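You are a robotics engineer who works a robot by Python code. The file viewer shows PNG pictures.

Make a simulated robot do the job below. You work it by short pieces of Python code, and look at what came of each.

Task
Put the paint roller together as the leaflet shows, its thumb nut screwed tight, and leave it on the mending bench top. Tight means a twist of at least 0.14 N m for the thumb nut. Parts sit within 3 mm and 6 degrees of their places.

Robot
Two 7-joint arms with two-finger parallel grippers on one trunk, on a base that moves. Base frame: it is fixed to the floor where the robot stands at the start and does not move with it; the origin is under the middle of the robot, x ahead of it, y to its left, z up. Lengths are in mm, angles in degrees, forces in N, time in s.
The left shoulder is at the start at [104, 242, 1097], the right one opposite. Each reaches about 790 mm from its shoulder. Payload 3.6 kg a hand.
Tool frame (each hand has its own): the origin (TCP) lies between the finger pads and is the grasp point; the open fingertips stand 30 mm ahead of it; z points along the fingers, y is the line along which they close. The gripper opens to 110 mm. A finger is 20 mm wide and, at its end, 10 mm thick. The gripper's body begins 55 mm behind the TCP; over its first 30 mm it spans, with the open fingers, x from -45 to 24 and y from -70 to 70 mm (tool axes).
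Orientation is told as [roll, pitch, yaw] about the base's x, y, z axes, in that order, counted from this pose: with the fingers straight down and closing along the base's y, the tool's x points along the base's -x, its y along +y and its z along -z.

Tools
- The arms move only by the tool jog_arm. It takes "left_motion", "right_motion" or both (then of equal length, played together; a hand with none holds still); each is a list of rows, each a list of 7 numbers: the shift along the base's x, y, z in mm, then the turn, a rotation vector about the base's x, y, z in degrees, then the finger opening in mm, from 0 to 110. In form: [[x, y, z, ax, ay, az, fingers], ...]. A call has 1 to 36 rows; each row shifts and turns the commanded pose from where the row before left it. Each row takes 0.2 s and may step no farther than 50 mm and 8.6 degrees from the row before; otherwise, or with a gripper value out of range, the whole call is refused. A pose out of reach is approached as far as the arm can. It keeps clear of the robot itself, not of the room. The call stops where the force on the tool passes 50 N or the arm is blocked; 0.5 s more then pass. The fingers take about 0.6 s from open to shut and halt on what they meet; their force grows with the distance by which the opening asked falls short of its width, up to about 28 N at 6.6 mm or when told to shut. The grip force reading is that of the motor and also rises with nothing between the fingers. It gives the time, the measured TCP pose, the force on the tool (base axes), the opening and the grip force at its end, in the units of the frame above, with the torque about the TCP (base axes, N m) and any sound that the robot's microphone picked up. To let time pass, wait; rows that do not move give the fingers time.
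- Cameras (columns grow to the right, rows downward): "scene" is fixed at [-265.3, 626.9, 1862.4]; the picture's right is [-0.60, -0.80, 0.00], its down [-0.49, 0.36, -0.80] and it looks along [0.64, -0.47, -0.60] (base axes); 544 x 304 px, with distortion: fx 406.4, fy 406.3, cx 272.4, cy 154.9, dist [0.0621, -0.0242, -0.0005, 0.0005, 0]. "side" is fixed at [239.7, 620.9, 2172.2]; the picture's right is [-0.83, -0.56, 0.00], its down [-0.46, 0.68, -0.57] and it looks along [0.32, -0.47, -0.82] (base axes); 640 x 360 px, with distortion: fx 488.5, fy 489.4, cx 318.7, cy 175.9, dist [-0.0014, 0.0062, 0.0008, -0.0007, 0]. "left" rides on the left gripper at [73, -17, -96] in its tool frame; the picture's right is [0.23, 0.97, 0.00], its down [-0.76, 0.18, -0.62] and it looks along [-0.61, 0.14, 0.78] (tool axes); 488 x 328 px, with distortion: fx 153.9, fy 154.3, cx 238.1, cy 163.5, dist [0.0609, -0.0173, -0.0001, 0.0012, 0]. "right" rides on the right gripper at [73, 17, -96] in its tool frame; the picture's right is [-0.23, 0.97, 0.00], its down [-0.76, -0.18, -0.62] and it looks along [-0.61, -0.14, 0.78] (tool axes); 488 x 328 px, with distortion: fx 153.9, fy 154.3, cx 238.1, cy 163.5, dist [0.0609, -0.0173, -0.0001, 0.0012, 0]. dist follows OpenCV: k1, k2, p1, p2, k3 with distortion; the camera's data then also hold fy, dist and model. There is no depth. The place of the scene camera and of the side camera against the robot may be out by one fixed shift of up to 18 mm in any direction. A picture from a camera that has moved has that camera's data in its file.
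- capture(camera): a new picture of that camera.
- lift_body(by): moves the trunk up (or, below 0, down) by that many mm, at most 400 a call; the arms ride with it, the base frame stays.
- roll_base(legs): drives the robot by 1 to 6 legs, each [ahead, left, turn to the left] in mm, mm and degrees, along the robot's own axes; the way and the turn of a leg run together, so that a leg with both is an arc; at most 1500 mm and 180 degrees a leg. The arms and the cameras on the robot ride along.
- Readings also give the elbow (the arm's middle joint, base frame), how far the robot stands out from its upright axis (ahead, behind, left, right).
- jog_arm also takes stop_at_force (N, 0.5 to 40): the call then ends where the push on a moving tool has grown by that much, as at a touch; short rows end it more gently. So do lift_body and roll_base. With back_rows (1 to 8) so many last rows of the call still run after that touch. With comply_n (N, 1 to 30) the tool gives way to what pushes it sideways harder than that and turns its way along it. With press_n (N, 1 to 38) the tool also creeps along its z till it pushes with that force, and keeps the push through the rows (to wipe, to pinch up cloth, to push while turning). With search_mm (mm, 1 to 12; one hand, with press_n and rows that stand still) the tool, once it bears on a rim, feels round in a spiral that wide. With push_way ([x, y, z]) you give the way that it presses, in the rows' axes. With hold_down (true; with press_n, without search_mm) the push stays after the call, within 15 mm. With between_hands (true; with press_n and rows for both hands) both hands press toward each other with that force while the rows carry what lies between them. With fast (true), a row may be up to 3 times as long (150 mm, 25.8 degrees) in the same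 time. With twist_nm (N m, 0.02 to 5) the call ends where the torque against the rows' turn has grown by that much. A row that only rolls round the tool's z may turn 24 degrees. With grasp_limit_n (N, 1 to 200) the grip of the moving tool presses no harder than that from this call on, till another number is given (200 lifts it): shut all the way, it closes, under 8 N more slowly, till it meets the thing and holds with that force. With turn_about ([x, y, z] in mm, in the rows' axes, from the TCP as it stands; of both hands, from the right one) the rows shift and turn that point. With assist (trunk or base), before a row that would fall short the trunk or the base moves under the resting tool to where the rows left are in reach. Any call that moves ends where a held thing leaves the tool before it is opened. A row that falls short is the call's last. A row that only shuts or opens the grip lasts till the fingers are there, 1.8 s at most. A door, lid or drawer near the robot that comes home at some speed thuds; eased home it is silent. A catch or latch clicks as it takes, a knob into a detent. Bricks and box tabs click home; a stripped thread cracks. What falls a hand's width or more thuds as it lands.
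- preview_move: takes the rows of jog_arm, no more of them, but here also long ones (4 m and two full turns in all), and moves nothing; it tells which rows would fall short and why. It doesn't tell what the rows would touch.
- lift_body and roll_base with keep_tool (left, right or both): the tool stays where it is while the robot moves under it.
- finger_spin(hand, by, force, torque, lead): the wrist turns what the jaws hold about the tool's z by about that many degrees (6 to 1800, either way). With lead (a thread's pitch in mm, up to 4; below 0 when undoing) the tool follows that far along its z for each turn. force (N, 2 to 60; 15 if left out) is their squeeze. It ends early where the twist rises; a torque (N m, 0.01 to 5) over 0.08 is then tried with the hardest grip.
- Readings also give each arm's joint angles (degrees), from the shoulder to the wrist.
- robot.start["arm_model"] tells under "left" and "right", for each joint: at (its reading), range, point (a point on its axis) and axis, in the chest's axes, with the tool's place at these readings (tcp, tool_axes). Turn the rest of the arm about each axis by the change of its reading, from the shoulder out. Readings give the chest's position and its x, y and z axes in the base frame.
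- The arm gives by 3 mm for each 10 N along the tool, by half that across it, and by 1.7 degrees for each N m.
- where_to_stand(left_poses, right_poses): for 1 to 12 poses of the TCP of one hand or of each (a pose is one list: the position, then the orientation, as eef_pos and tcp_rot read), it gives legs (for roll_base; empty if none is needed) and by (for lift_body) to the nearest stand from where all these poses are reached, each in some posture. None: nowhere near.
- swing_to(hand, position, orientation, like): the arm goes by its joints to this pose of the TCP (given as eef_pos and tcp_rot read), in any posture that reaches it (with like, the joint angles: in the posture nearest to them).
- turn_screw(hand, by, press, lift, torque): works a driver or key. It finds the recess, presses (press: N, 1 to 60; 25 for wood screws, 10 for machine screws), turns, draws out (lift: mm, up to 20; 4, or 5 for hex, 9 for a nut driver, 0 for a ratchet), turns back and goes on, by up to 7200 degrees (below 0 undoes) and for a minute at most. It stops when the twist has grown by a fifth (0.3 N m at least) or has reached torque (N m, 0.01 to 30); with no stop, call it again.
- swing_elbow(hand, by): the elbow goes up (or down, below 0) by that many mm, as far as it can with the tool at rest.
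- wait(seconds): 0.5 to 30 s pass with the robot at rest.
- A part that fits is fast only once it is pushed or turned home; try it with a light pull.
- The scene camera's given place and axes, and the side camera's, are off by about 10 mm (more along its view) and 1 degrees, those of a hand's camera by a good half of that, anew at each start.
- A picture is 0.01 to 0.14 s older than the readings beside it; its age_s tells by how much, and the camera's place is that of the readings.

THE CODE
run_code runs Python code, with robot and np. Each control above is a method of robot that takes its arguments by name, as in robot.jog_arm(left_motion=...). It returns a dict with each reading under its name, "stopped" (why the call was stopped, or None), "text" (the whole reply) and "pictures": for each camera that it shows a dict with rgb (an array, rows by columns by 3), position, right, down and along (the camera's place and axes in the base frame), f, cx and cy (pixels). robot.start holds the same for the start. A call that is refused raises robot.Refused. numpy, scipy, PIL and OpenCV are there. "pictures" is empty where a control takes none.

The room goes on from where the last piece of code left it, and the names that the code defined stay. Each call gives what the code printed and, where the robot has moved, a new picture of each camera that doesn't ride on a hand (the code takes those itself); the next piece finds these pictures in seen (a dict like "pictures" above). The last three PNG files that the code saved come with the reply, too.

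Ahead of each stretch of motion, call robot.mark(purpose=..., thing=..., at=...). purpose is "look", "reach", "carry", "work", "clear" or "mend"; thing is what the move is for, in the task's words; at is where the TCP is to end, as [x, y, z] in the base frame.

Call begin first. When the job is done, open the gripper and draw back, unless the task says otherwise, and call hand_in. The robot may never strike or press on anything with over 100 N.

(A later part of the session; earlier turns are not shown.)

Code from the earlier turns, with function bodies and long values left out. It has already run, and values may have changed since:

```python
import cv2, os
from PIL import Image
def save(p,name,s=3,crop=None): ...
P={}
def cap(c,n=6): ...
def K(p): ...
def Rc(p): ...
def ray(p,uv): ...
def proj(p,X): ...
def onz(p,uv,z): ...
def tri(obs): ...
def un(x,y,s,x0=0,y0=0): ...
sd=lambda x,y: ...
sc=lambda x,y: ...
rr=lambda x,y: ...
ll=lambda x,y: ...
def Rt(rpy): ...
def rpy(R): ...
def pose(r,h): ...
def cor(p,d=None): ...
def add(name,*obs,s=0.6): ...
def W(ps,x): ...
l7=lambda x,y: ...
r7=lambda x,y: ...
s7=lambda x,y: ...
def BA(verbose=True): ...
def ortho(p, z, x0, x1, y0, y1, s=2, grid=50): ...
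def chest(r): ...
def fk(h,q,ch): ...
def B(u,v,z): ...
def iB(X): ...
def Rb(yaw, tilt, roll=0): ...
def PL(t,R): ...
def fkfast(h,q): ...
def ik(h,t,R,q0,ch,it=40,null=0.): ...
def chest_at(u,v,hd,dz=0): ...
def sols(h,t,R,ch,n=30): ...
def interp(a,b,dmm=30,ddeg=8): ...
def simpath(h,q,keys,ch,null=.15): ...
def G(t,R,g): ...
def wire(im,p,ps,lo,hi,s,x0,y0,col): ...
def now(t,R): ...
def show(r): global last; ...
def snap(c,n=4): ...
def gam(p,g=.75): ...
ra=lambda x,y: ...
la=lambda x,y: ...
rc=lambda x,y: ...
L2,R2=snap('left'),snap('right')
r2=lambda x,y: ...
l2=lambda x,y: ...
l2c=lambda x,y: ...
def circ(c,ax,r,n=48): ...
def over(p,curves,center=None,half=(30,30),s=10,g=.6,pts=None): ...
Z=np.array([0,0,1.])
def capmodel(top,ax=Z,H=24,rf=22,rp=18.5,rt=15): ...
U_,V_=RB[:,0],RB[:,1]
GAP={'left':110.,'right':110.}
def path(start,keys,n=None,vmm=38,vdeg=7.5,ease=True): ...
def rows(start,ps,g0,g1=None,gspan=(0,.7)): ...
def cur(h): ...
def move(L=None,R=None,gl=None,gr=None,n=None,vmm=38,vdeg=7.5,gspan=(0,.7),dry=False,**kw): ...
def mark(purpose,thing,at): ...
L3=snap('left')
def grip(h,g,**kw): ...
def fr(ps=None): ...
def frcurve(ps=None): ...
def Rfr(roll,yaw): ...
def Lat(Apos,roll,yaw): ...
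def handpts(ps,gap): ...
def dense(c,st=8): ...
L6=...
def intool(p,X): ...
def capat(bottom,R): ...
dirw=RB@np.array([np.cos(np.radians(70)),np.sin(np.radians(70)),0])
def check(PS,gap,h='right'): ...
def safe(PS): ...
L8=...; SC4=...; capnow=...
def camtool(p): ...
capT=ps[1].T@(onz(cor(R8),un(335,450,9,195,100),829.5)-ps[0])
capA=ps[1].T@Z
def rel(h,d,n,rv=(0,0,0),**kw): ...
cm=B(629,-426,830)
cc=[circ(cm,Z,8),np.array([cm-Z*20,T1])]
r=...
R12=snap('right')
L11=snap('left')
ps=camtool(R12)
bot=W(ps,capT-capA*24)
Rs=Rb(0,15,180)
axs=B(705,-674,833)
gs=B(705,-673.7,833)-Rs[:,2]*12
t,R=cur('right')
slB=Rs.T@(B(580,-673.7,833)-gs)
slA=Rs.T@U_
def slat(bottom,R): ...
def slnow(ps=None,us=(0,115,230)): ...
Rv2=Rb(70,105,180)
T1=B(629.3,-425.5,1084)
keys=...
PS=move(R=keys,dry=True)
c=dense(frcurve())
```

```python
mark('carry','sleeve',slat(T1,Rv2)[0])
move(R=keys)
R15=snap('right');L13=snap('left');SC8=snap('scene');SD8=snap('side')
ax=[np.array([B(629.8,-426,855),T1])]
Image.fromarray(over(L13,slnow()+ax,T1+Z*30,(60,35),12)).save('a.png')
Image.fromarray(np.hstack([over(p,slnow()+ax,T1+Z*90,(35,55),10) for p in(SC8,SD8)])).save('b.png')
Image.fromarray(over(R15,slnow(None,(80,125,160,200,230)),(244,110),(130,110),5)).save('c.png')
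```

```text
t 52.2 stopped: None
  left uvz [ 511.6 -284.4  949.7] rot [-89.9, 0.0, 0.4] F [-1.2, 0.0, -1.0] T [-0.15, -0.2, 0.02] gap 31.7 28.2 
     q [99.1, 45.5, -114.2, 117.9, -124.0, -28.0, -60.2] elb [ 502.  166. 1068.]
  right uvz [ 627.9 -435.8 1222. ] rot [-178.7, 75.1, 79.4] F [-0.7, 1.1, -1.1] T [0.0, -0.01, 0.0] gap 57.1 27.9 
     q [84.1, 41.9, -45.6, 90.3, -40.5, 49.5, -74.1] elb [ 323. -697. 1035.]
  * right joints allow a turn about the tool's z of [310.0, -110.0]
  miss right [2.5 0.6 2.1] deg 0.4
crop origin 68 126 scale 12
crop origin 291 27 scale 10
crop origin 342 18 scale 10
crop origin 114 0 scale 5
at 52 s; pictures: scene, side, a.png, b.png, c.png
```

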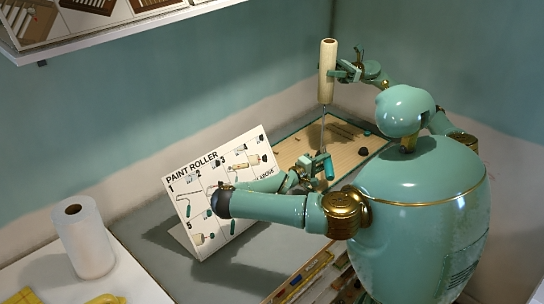

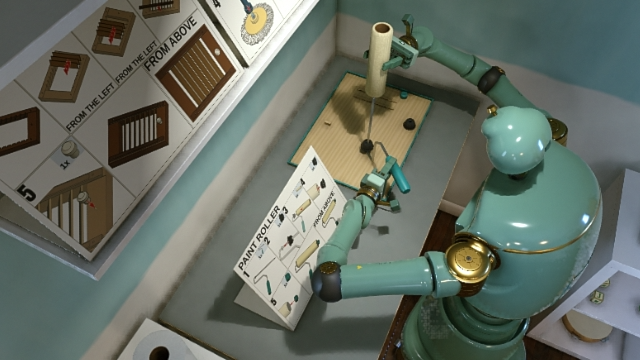

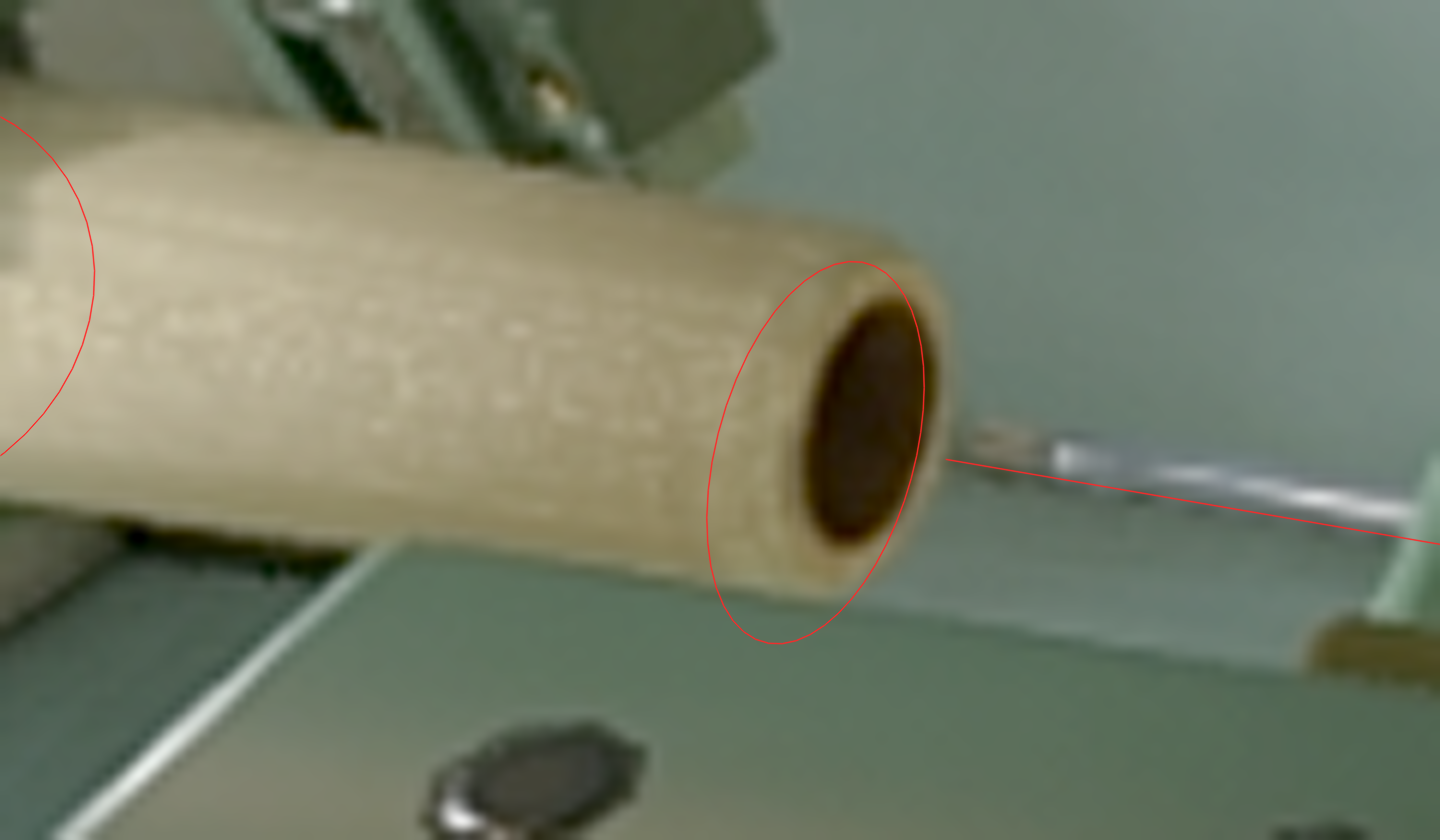

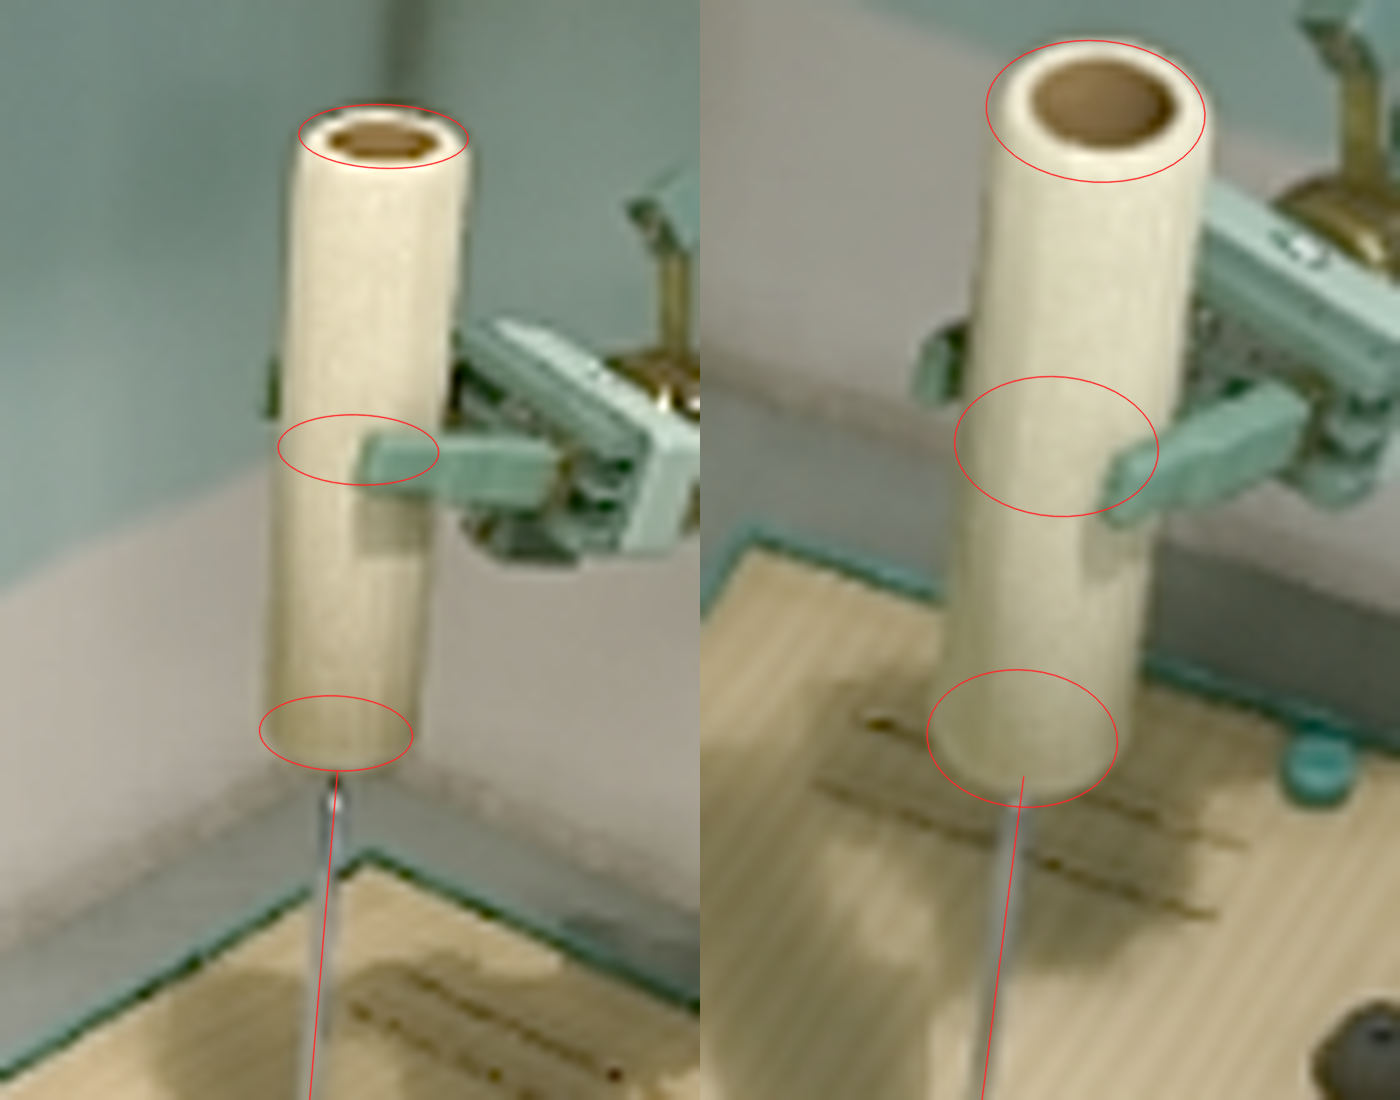

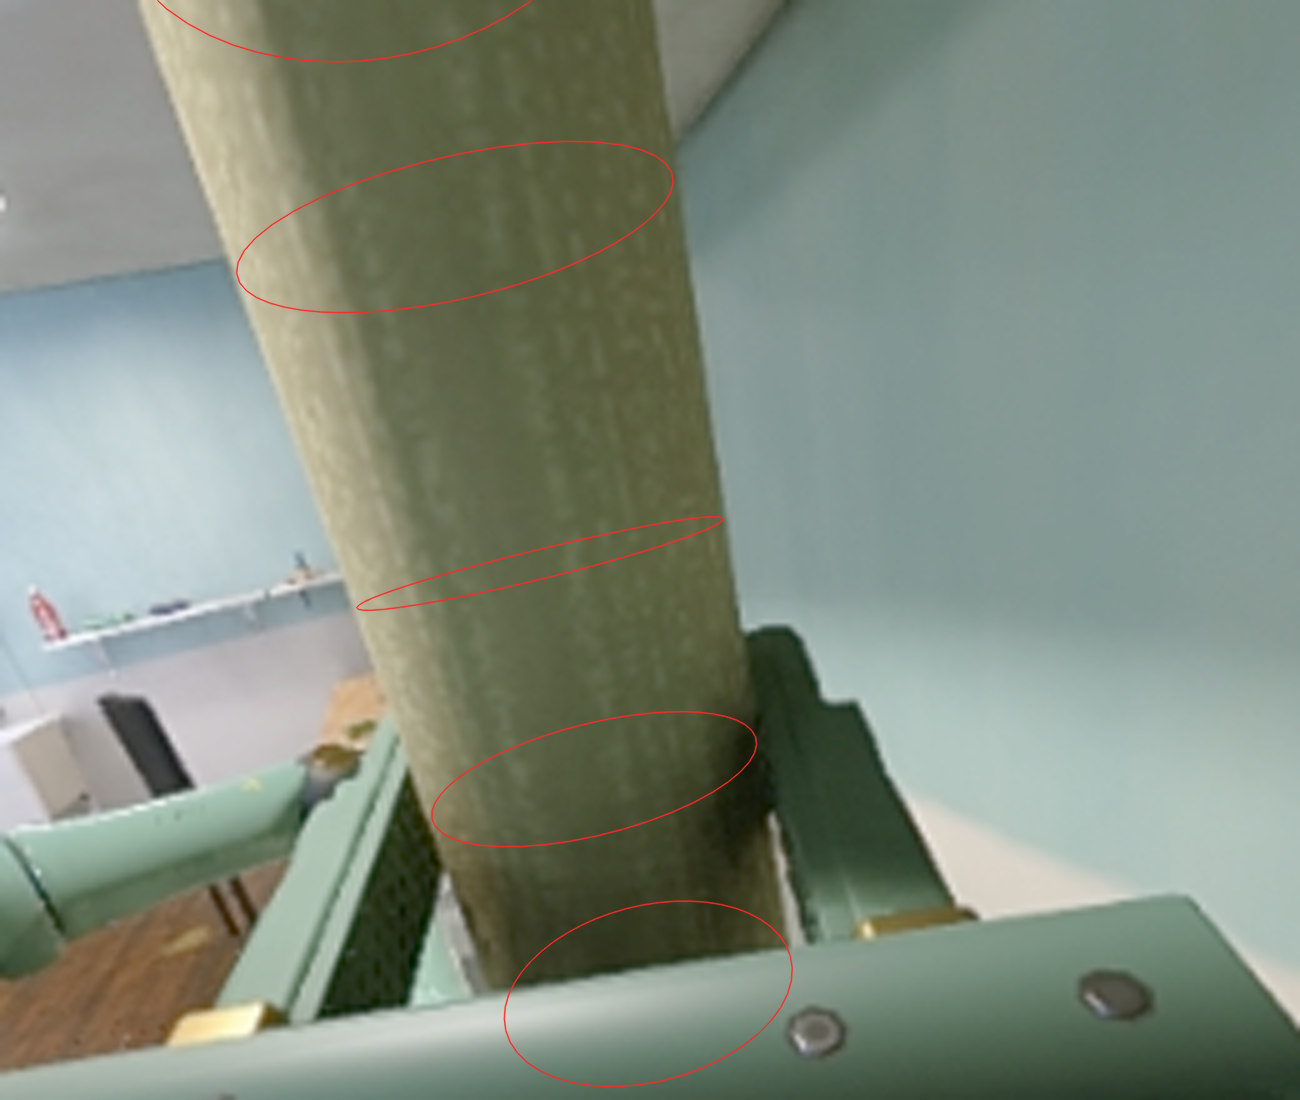

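```python
t,R=cur('right');print(iB(W((t,R),slB)),iB(R@slA)*100)
PS=move(R=[(t-Z*266,R)],dry=True,n=7);check(PS,58)
if safe(PS):
    mark('work','sleeve',t-Z*262)
    r=robot.jog_arm(right_motion=[[0,0,-d,0,0,0,0] for d in (14,26,32,32,32,32,30,20,8)]);show(r)
    if r['stopped'] is None and np.linalg.norm(r['right_contact_force'])<4:
        r=robot.jog_arm(right_motion=[[0,0,-3,0,0,0,0]]*15,stop_at_force=8);show(r)
    print(iB(W(cur('right'),slB)))
    R16=snap('right');L14=snap('left');SC9=snap('scene');SD9=snap('side')
    Image.fromarray(over(L14,slnow()+ax,(215,170),(85,35),9)).save('a.png')
    Image.fromarray(np.hstack([over(p,slnow()+ax,T1-Z*130,(35,50),11) for p in(SC9,SD9)])).save('b.png')
```

```text
[ 631.1 -424.9 1100.1] [  0.6  -0.  100. ]
7 rows; every row is in reach
[ 628. -436. 1196.] hand-frame 81 arm-frame 96 low 975 vmin -555 [ 80.  42. -45.  91. -40.  50. -77.] [ 319. -695. 1020.]
[ 628. -436. 1150.] hand-frame 63 arm-frame 74 low 949 vmin -555 [ 74.  42. -44.  92. -40.  51. -84.] [ 309. -693.  994.]
[ 628. -436. 1103.] hand-frame 48 arm-frame 69 low 925 vmin -555 [ 68.  42. -43.  91. -40.  53. -90.] [ 299. -688.  970.]
[ 628. -436. 1056.] hand-frame 43 arm-frame 69 low 903 vmin -555 [ 62.  40. -43.  89. -40.  56. -98.] [ 291. -681.  948.]
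[ 628. -436. 1010.] hand-frame 43 arm-frame 69 low 883 vmin -555 [  58.   39.  -43.   86.  -40.   60. -105.] [ 284. -672.  928.]
[ 628. -436.  975.] hand-frame 43 arm-frame 69 low 871 vmin -555 [  55.   37.  -43.   82.  -41.   63. -111.] [ 281. -664.  916.]
[ 628. -436.  956.] hand-frame 31 arm-frame 69 low 862 vmin -555 [  54.   36.  -43.   80.  -41.   65. -114.] [ 279. -659.  909.]
t 54.6 stopped: None
  left uvz [ 511.5 -284.3  949.8] rot [-89.9, 0.0, 0.4] F [0.3, 0.4, 0.1] T [-0.13, -0.18, 0.06] gap 31.7 27.1 
     q [99.4, 45.6, -114.1, 118.2, -123.9, -27.7, -60.3] elb [ 505.  164. 1068.]
  right uvz [ 626.6 -435.5  995.6] rot [-178.8, 75.0, 79.3] F [1.3, -0.2, -1.0] T [0.01, -0.01, -0.05] gap 57.1 28.4 
     q [56.4, 38.1, -42.6, 85.2, -40.6, 60.6, -107.0] elb [ 282. -671.  922.]
  * right joints allow a turn about the tool's z of [340.0, -70.0]
t 58.1 stopped: stopped in row 15 (right hand): the force on the tool changed by as much as was asked; the commanded pose now lies on the row's line, as far along as the tool got
  left uvz [ 511.6 -284.3  949.7] rot [-89.9, 0.0, 0.4] F [0.1, 0.1, -0.6] T [-0.1, -0.21, 0.02] gap 31.7 28.1 
     q [99.4, 45.6, -114.1, 118.2, -124.0, -27.8, -60.2] elb [ 505.  164. 1068.]
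  right uvz [ 626.8 -436.4  958.7] rot [179.9, 74.9, 77.9] F [0.2, -0.7, -0.3] T [-0.02, -0.03, -0.01] gap 57.1 27.7 
     q [53.8, 36.1, -42.5, 80.9, -41.7, 64.8, -113.3] elb [ 276. -664.  910.]
  * right joints allow a turn about the tool's z of [340.0, -70.0]
  * stopped in row 15 (right hand) the force on the tool changed by as much as was asked; the commanded pose now lies on the row's line, as far along as the tool got
[ 630.9 -425.4  836.8]
crop origin 130 135 scale 9
crop origin 287 82 scale 11
crop origin 335 73 scale 11
at 58 s; pictures: scene, side, a.png, b.png
```

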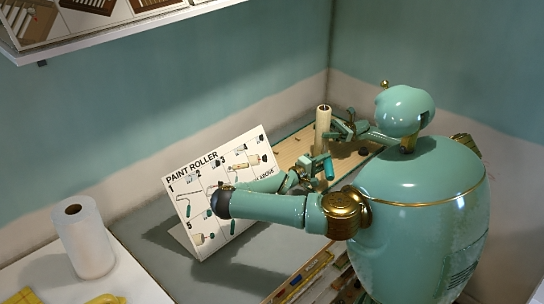

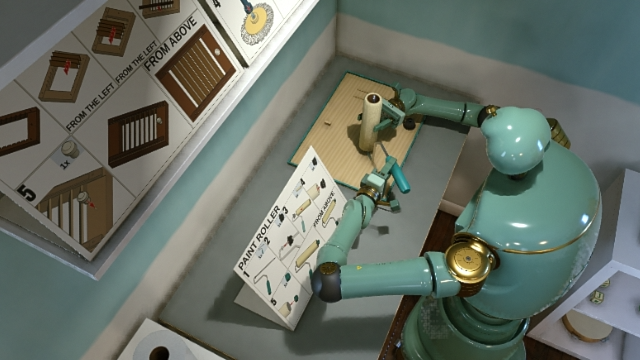

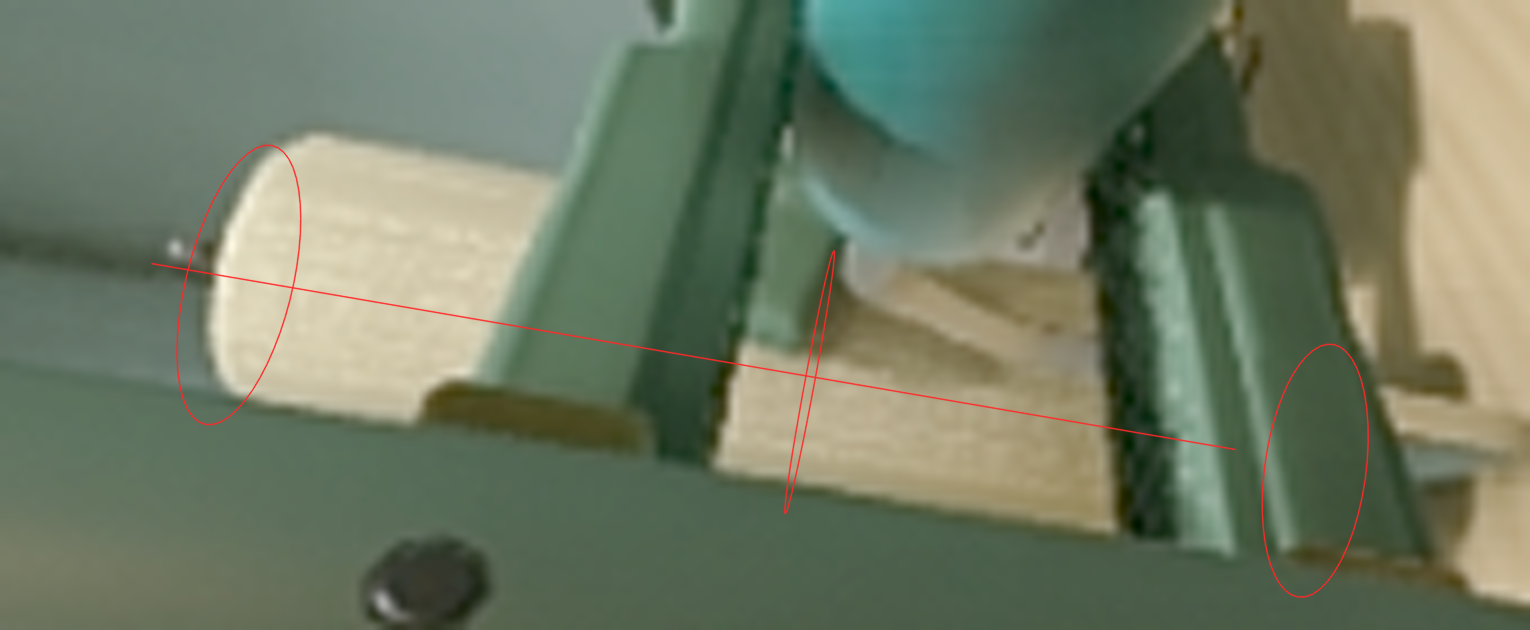

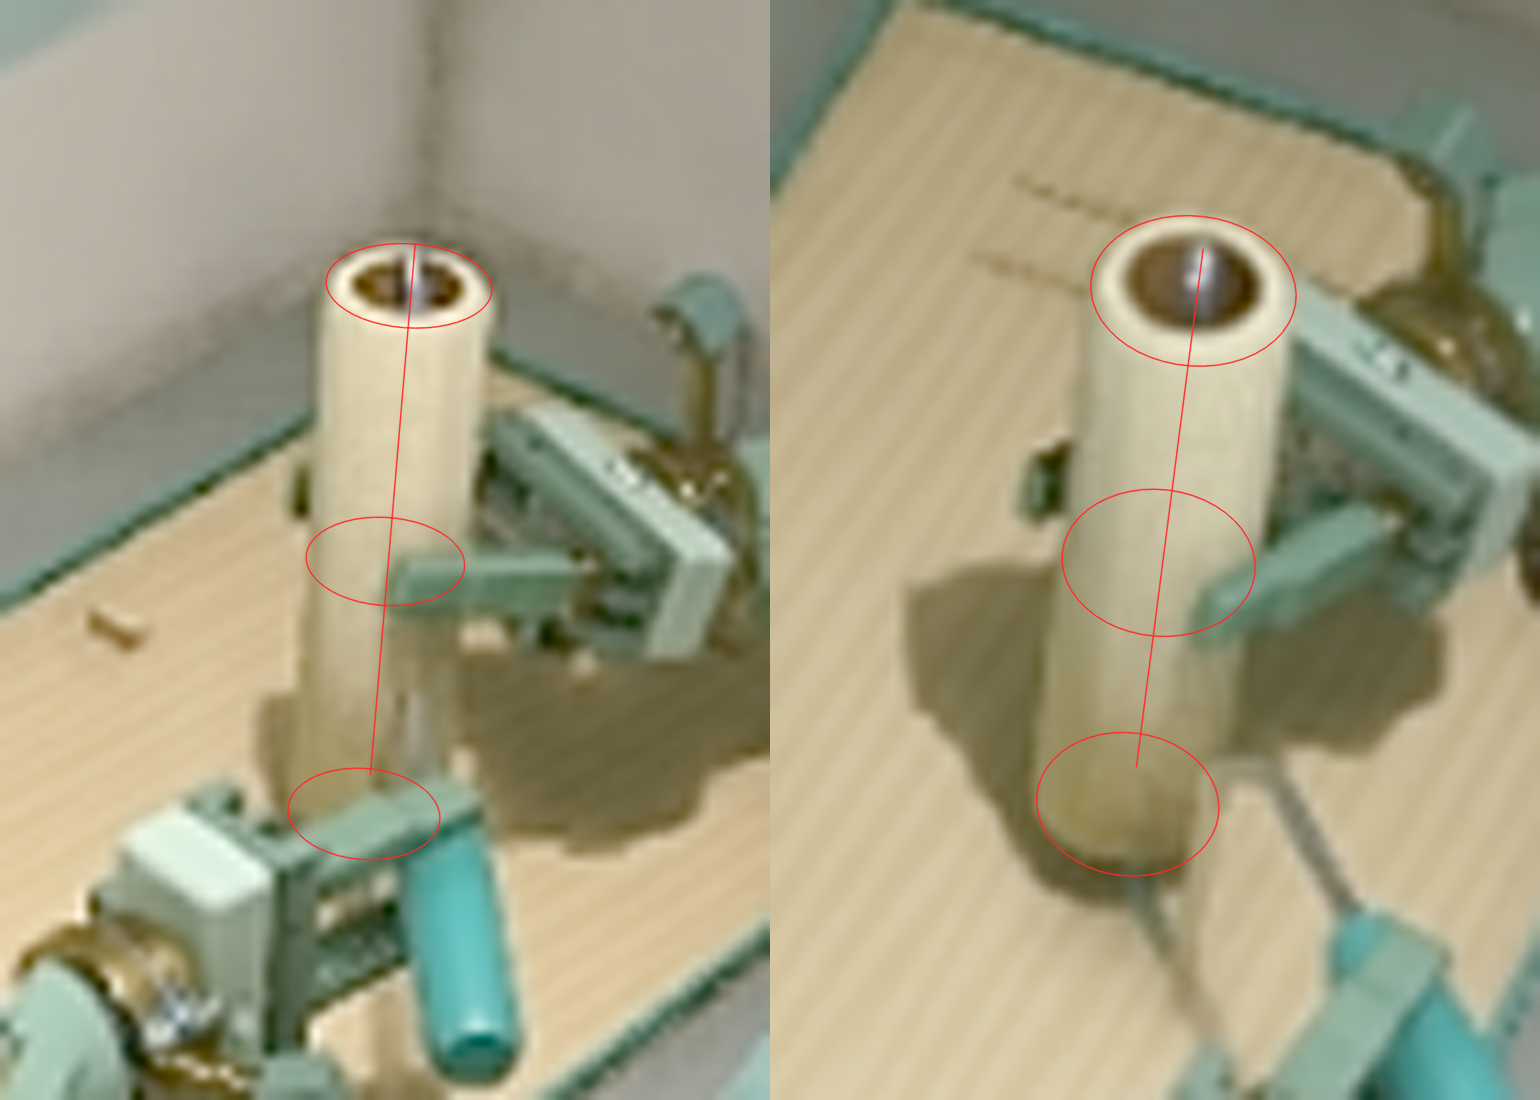

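```python
z0=cur('right')[0][2]
mark('work','sleeve',cur('right')[0])
r=robot.jog_arm(right_motion=[[0,0,0,0,0,0,0]]*5,press_n=16,push_way=[0,0,-1]);show(r);print(r['text'][-500:])
L15=snap('left');R17=snap('right')
print(cur('right')[0][2]-z0)
Image.fromarray(np.vstack([over(p,ax,(165,165),(35,22),16) for p in (L14,L15)])).save('a.png')
```

```text
t 59.4 stopped: None
  left uvz [ 511.3 -284.7  949.8] rot [-89.9, 0.0, 0.3] F [2.8, -1.0, -1.4] T [-0.08, -0.2, 0.1] gap 31.7 27.5 
     q [99.2, 45.6, -113.9, 118.2, -123.8, -27.6, -60.4] elb [ 504.  163. 1066.]
  right uvz [ 626.5 -436.6  958.6] rot [178.8, 74.8, 77.1] F [0.8, -1.3, 14.4] T [-0.07, -0.19, 0.0] gap 57.1 28.1 
     q [53.7, 35.9, -42.5, 80.6, -41.8, 65.3, -113.8] elb [ 279. -660.  908.]
  * right joints allow a turn about the tool's z of [350.0, -70.0]
rque: [-0.07, -0.19, 0.0]
right_finger_gap: 57.1
right_gripper_force: 28.1
right_joint angles: [53.7, 35.9, -42.5, 80.6, -41.8, 65.3, -113.8]
right_elbow: [371.1, -612.7, 908.4]
right joints allow a turn about the tool's z of: [350.0, -70.0]
trunk travel left (down, up): [-214.0, 549.0]
robot x, y, heading: [108.6, -187.4, -3.4]
stands out: [634.0, 320.0, 517.0, 487.0]
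chest position: [191.0, -191.7, 1100.9]
chest axes: [[0.9702, -0.0596, -0.235], [0.0614, 0.9981, 0.0], [0.2346, -0.0144, 0.972]]
-0.10000000000002274
crop origin 130 143 scale 16
crop origin 130 143 scale 16
at 59 s; pictures: scene, side, a.png
```

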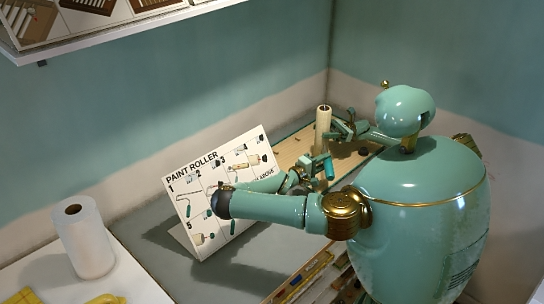

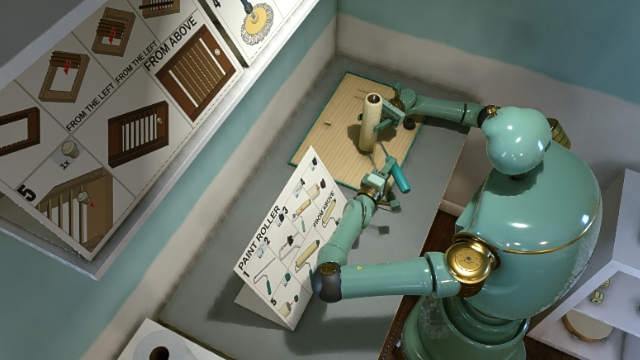

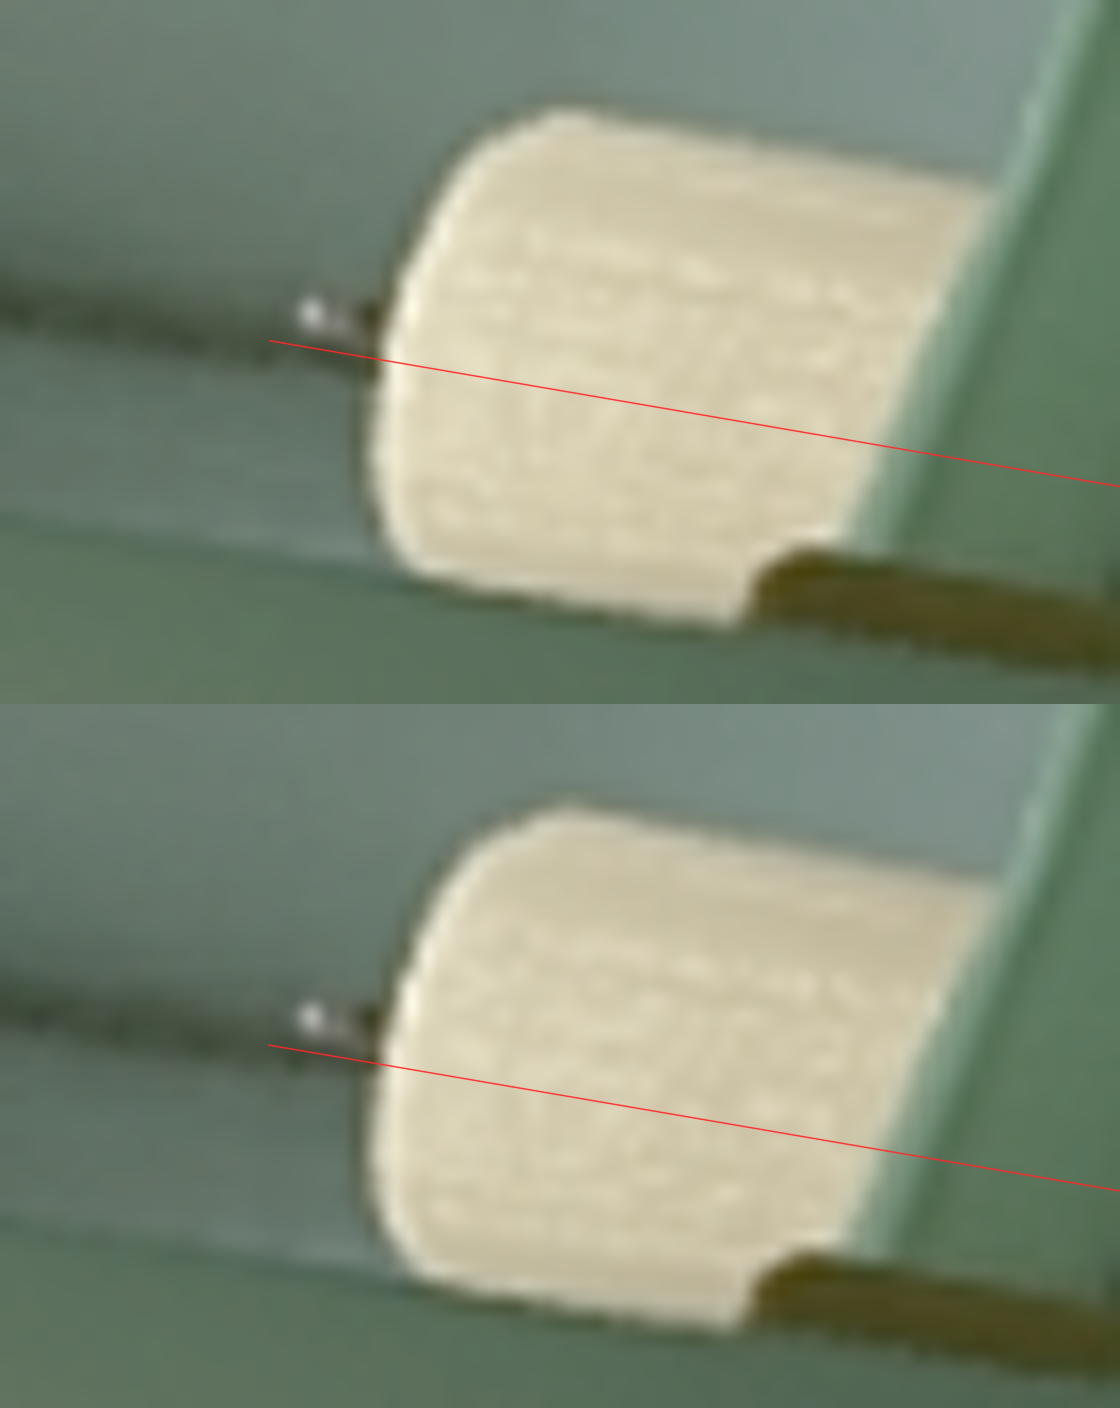

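```python
ims=[]
for p,box in [(L6,(150,85,225,140)),(L8,(85,75,160,130))]:
    q=cor(p);s=12
    im=cv2.resize(gam(p)[box[1]:box[3],box[0]:box[2]],None,fx=s,fy=s,interpolation=cv2.INTER_CUBIC)
    wire(im,q,p['R'],(-24,-53,-105),(24,53,-55),s,box[0],box[1],(255,0,0))
    wire(im,q,p['R'],(-45,-15,-110),(-24,15,-70),s,box[0],box[1],(0,0,255));ims.append(im)
Image.fromarray(np.vstack(ims)).save('a.png')
t,R=cur('right')
Rc2=Rb(35,71,180);axp2=B(536.3,-603.6,822.2);g2=axp2-Rc2[:,2]*21
pre2=g2-Rc2[:,2]*26+Z*14
keys=[(t+Z*4-dirw*45,Rb(70,102,180)),(B(555,-570,925),Rb(52,86,180)),(pre2,Rc2)]
PS=move(R=keys+[(g2,Rc2)],dry=True);check(PS,70)
print([iB(W(ps,(0,0,-190))).round(0).tolist() for ps in PS['right']])
```

```text
10 rows; every row is in reach
[ 620. -456.  961.] hand-frame 40 arm-frame 90 low 871 vmin -575 [  54.   39.  -42.   81.  -42.   67. -113.] [ 271. -672.  916.]
[ 607. -488.  962.] hand-frame 55 arm-frame 126 low 882 vmin -608 [  53.   45.  -41.   84.  -42.   67. -111.] [ 250. -693.  928.]
[ 591. -518.  955.] hand-frame 77 arm-frame 161 low 891 vmin -637 [  49.   52.  -39.   89.  -41.   61. -108.] [ 217. -715.  941.]
[ 574. -545.  941.] hand-frame 102 arm-frame 193 low 893 vmin -662 [  44.   59.  -37.   94.  -39.   55. -106.] [ 184. -732.  955.]
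[ 556. -569.  926.] hand-frame 126 arm-frame 222 low 886 vmin -685 [  38.   65.  -35.   99.  -37.   49. -105.] [ 154. -744.  972.]
[ 536. -593.  907.] hand-frame 153 arm-frame 251 low 873 vmin -707 [  30.   71.  -32.  103.  -33.   42. -105.] [ 125. -754.  994.]
[ 513. -616.  883.] hand-frame 180 arm-frame 279 low 855 vmin -727 [  19.   77.  -27.  105.  -26.   36. -109.] [ 101. -760. 1017.]
[ 500. -629.  857.] hand-frame 195 arm-frame 293 low 836 vmin -735 [  11.   80.  -24.  108.  -20.   27. -111.] [  91. -762. 1032.]
[ 508. -624.  839.] hand-frame 185 arm-frame 283 low 819 vmin -728 [  16.   77.  -30.  107.  -25.   24. -106.] [  97. -758. 1015.]
[ 520. -615.  829.] hand-frame 171 arm-frame 269 low 809 vmin -720 [  22.   74.  -35.  105.  -30.   23. -102.] [ 107. -755. 1000.]
[[557.0, -629.0, 916.0], [538.0, -662.0, 927.0], [505.0, -686.0, 935.0], [472.0, -705.0, 938.0], [440.0, -719.0, 938.0], [407.0, -730.0, 935.0], [375.0, -739.0, 926.0], [355.0, -736.0, 916.0], [361.0, -727.0, 901.0], [373.0, -718.0, 891.0]]
at 59 s; pictures: scene, side, a.png
```

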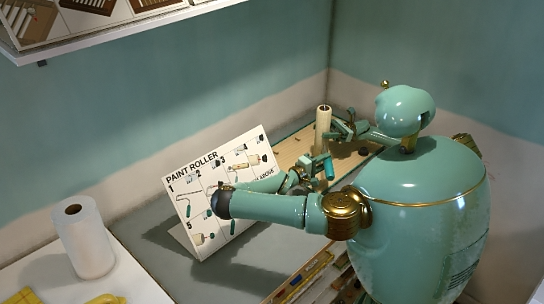

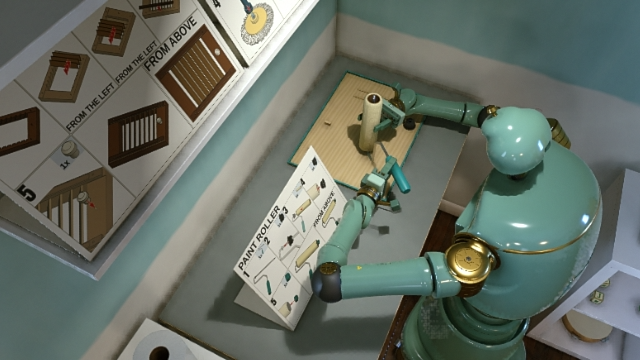

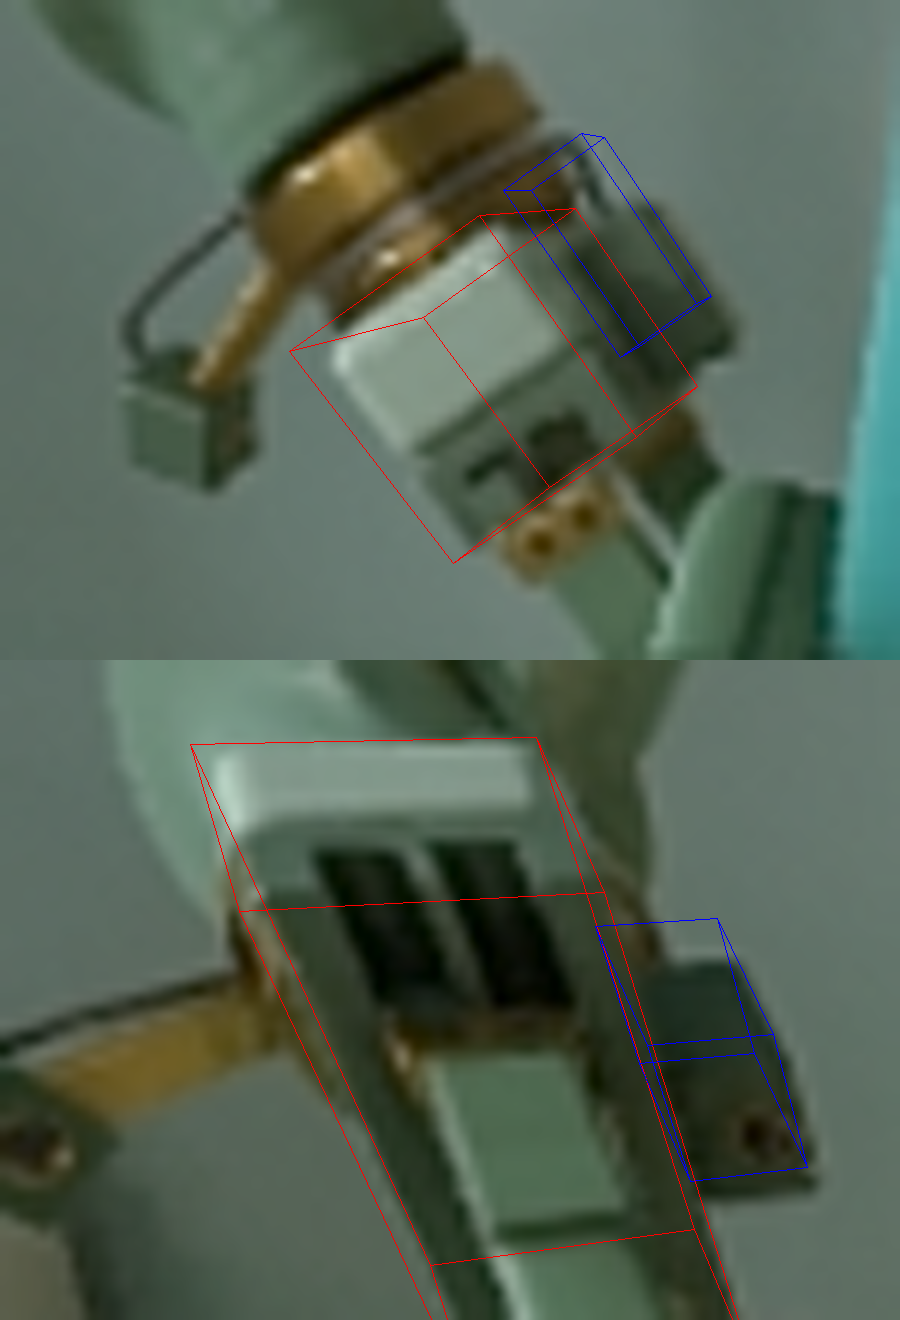

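```python
q=cor(R2)
for uv in [(1085,58),(1100,250),(1125,480),(1118,250),(1140,480)]: print(uv,iB(onz(q,un(*uv,3),800)))
q=cor(P['right'])
print('floor/wall',[iB(onz(q,un(*uv,3),0)) for uv in [(590,262),(520,125),(460,5)]],'skirting top',[iB(onz(q,un(*uv,3),80)) for uv in [(575,270),(500,125),(435,5)]])
print('wall corner paint line',iB(tri([(cor(SC4),(329,68)),(cor(L2),un(150,425,3)),(cor(L3),un(50,625,3))])[0]))
for yw in (35,45,25,15):
    Rc2=Rb(yw,71,180);g2=axp2-Rc2[:,2]*21;pre2=g2-Rc2[:,2]*22+Z*14
    keys=[(t+Z*4-dirw*45,Rb(70,102,180)),(B(562,-560,915),Rb((70+yw)/2,86,180)),(pre2,Rc2),(g2,Rc2)]
    PS=move(R=keys,dry=True);qq=np.array(last['right_joint angles']);E=[];Wr=[];Q=[]
    for ps in PS['right']:
        qq,e,pts=ik('right',*ps,qq,chest(last));E.append(iB(pts[3]));Wr.append(iB(pts[5]));Q.append(qq)
    print(yw,'elbow vmin',np.array(E)[:,1].min().round(),'wrist vmin',np.array(Wr)[:,1].min().round(),E[-1],qq)
```

```text
(1085, 58) [ 927.3 -839.3  800. ]
(1100, 250) [ 797.6 -838.5  800. ]
(1125, 480) [ 651.8 -839.7  800. ]
(1118, 250) [ 796.1 -848.2  800. ]
(1140, 480) [ 651.5 -847.3  800. ]
floor/wall [array([ 349.7, -840.6,    0. ]), array([  88.1, -841.4,    0. ]), array([ -83.5, -839.9,    0. ])] skirting top [array([ 341.6, -855.8,   80. ]), array([  82.4, -851.7,   80. ]), array([ -79.4, -853.9,   80. ])]
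wall corner paint line [ 931.6 -842.4  986.1]
10 rows; every row is in reach
35 elbow vmin -761.0 wrist vmin -734.0 [ 107.1 -754.8  999.5] [  21.7   74.1  -34.7  105.2  -30.6   23.4 -101.8]
10 rows; every row is in reach
45 elbow vmin -760.0 wrist vmin -762.0 [ 123.9 -752.9  991.5] [  29.7   71.6  -38.8   97.1  -39.3   41.2 -105.8]
11 rows; every row is in reach
25 elbow vmin -757.0 wrist vmin -710.0 [  96.1 -754.2 1001.1] [  14.9   74.8  -31.   112.5  -19.1    5.6 -102.2]
12 rows; every row is in reach
15 elbow vmin -753.0 wrist vmin -688.0 [  87.5 -748.7  988.3] [  9.1  72.4 -26.4 118.8 -13.8 -11.6 -98.8]
at 59 s; pictures: scene, side
```

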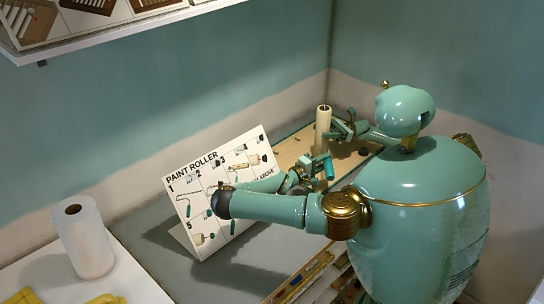

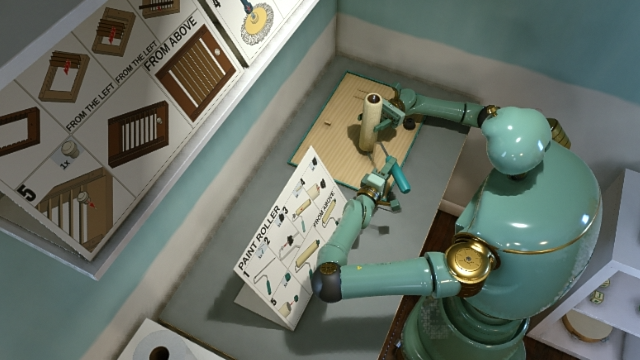

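```python
t,R=cur('right')
Rc2=Rb(35,71,180);g2=axp2-Rc2[:,2]*21;pre2=g2-Rc2[:,2]*22+Z*16
mark('clear','sleeve',t-dirw*45)
r=robot.jog_arm(right_motion=[[0,0,4.3,0,0,0,0],[0,0,0,0,0,0,74]]);GAP['right']=74;show(r)
t,R=cur('right')
keys=[(t-dirw*45,Rb(70,103,180)),(B(562,-560,915),Rb(52,86,180)),(pre2,Rc2)]
mark('reach','second end cap',g2)
move(R=keys,gr=56,gspan=(.4,.9))
R18=snap('right');L16=snap('left');SC10=snap('scene');SD10=snap('side')
c2=B(536.3,-603.6,829.5)
Image.fromarray(over(R18,capmodel(c2,rp=18.5,rf=22.5),(240,150),(60,50),12)).save('a.png')
Image.fromarray(np.hstack([over(p,ax+capmodel(c2),B(590,-500,930),(40,45),10) for p in(SC10,SD10)])).save('b.png')
Image.fromarray(over(L16,ax,(165,165),(35,22),16)).save('c.png')
```

```text
t 60.2 stopped: None
  left uvz [ 511.6 -284.3  949.9] rot [-89.9, 0.1, 0.2] F [0.2, -0.8, -1.9] T [-0.1, -0.17, 0.01] gap 31.7 28.1 
     q [99.5, 45.6, -114.1, 118.3, -123.9, -27.7, -60.2] elb [ 503.  166. 1064.]
  right uvz [ 626.1 -436.3  956.5] rot [-178.7, 74.9, 79.7] F [-0.1, 0.8, 0.8] T [0.01, 0.02, -0.06] gap 74.2 0.0 
     q [53.5, 36.0, -42.6, 80.8, -41.9, 64.9, -113.2] elb [ 279. -660.  908.]
  * right joints allow a turn about the tool's z of [340.0, -70.0]
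t 62.4 stopped: None
  left uvz [ 511.5 -284.2  949.9] rot [-89.9, 0.1, 0.2] F [0.2, 0.2, -1.0] T [-0.09, -0.2, 0.02] gap 31.7 28.3 
     q [99.4, 45.6, -114.1, 118.2, -123.9, -27.7, -60.2] elb [ 503.  166. 1064.]
  right uvz [ 503.7 -627.3  853.4] rot [0.7, 70.8, -136.3] F [-0.6, 0.0, 0.0] T [0.0, 0.03, -0.03] gap 55.9 0.0 
     q [12.4, 80.3, -25.8, 109.0, -22.2, 23.8, -107.0] elb [  90. -763. 1030.]
  * right joints allow a turn about the tool's z of [300.0, -90.0]
  miss right [ 0.7 -0.4  1.2] deg 0.4
crop origin 180 100 scale 12
crop origin 301 88 scale 10
crop origin 349 72 scale 10
crop origin 130 143 scale 16
at 62 s; pictures: scene, side, a.png, b.png, c.png
```

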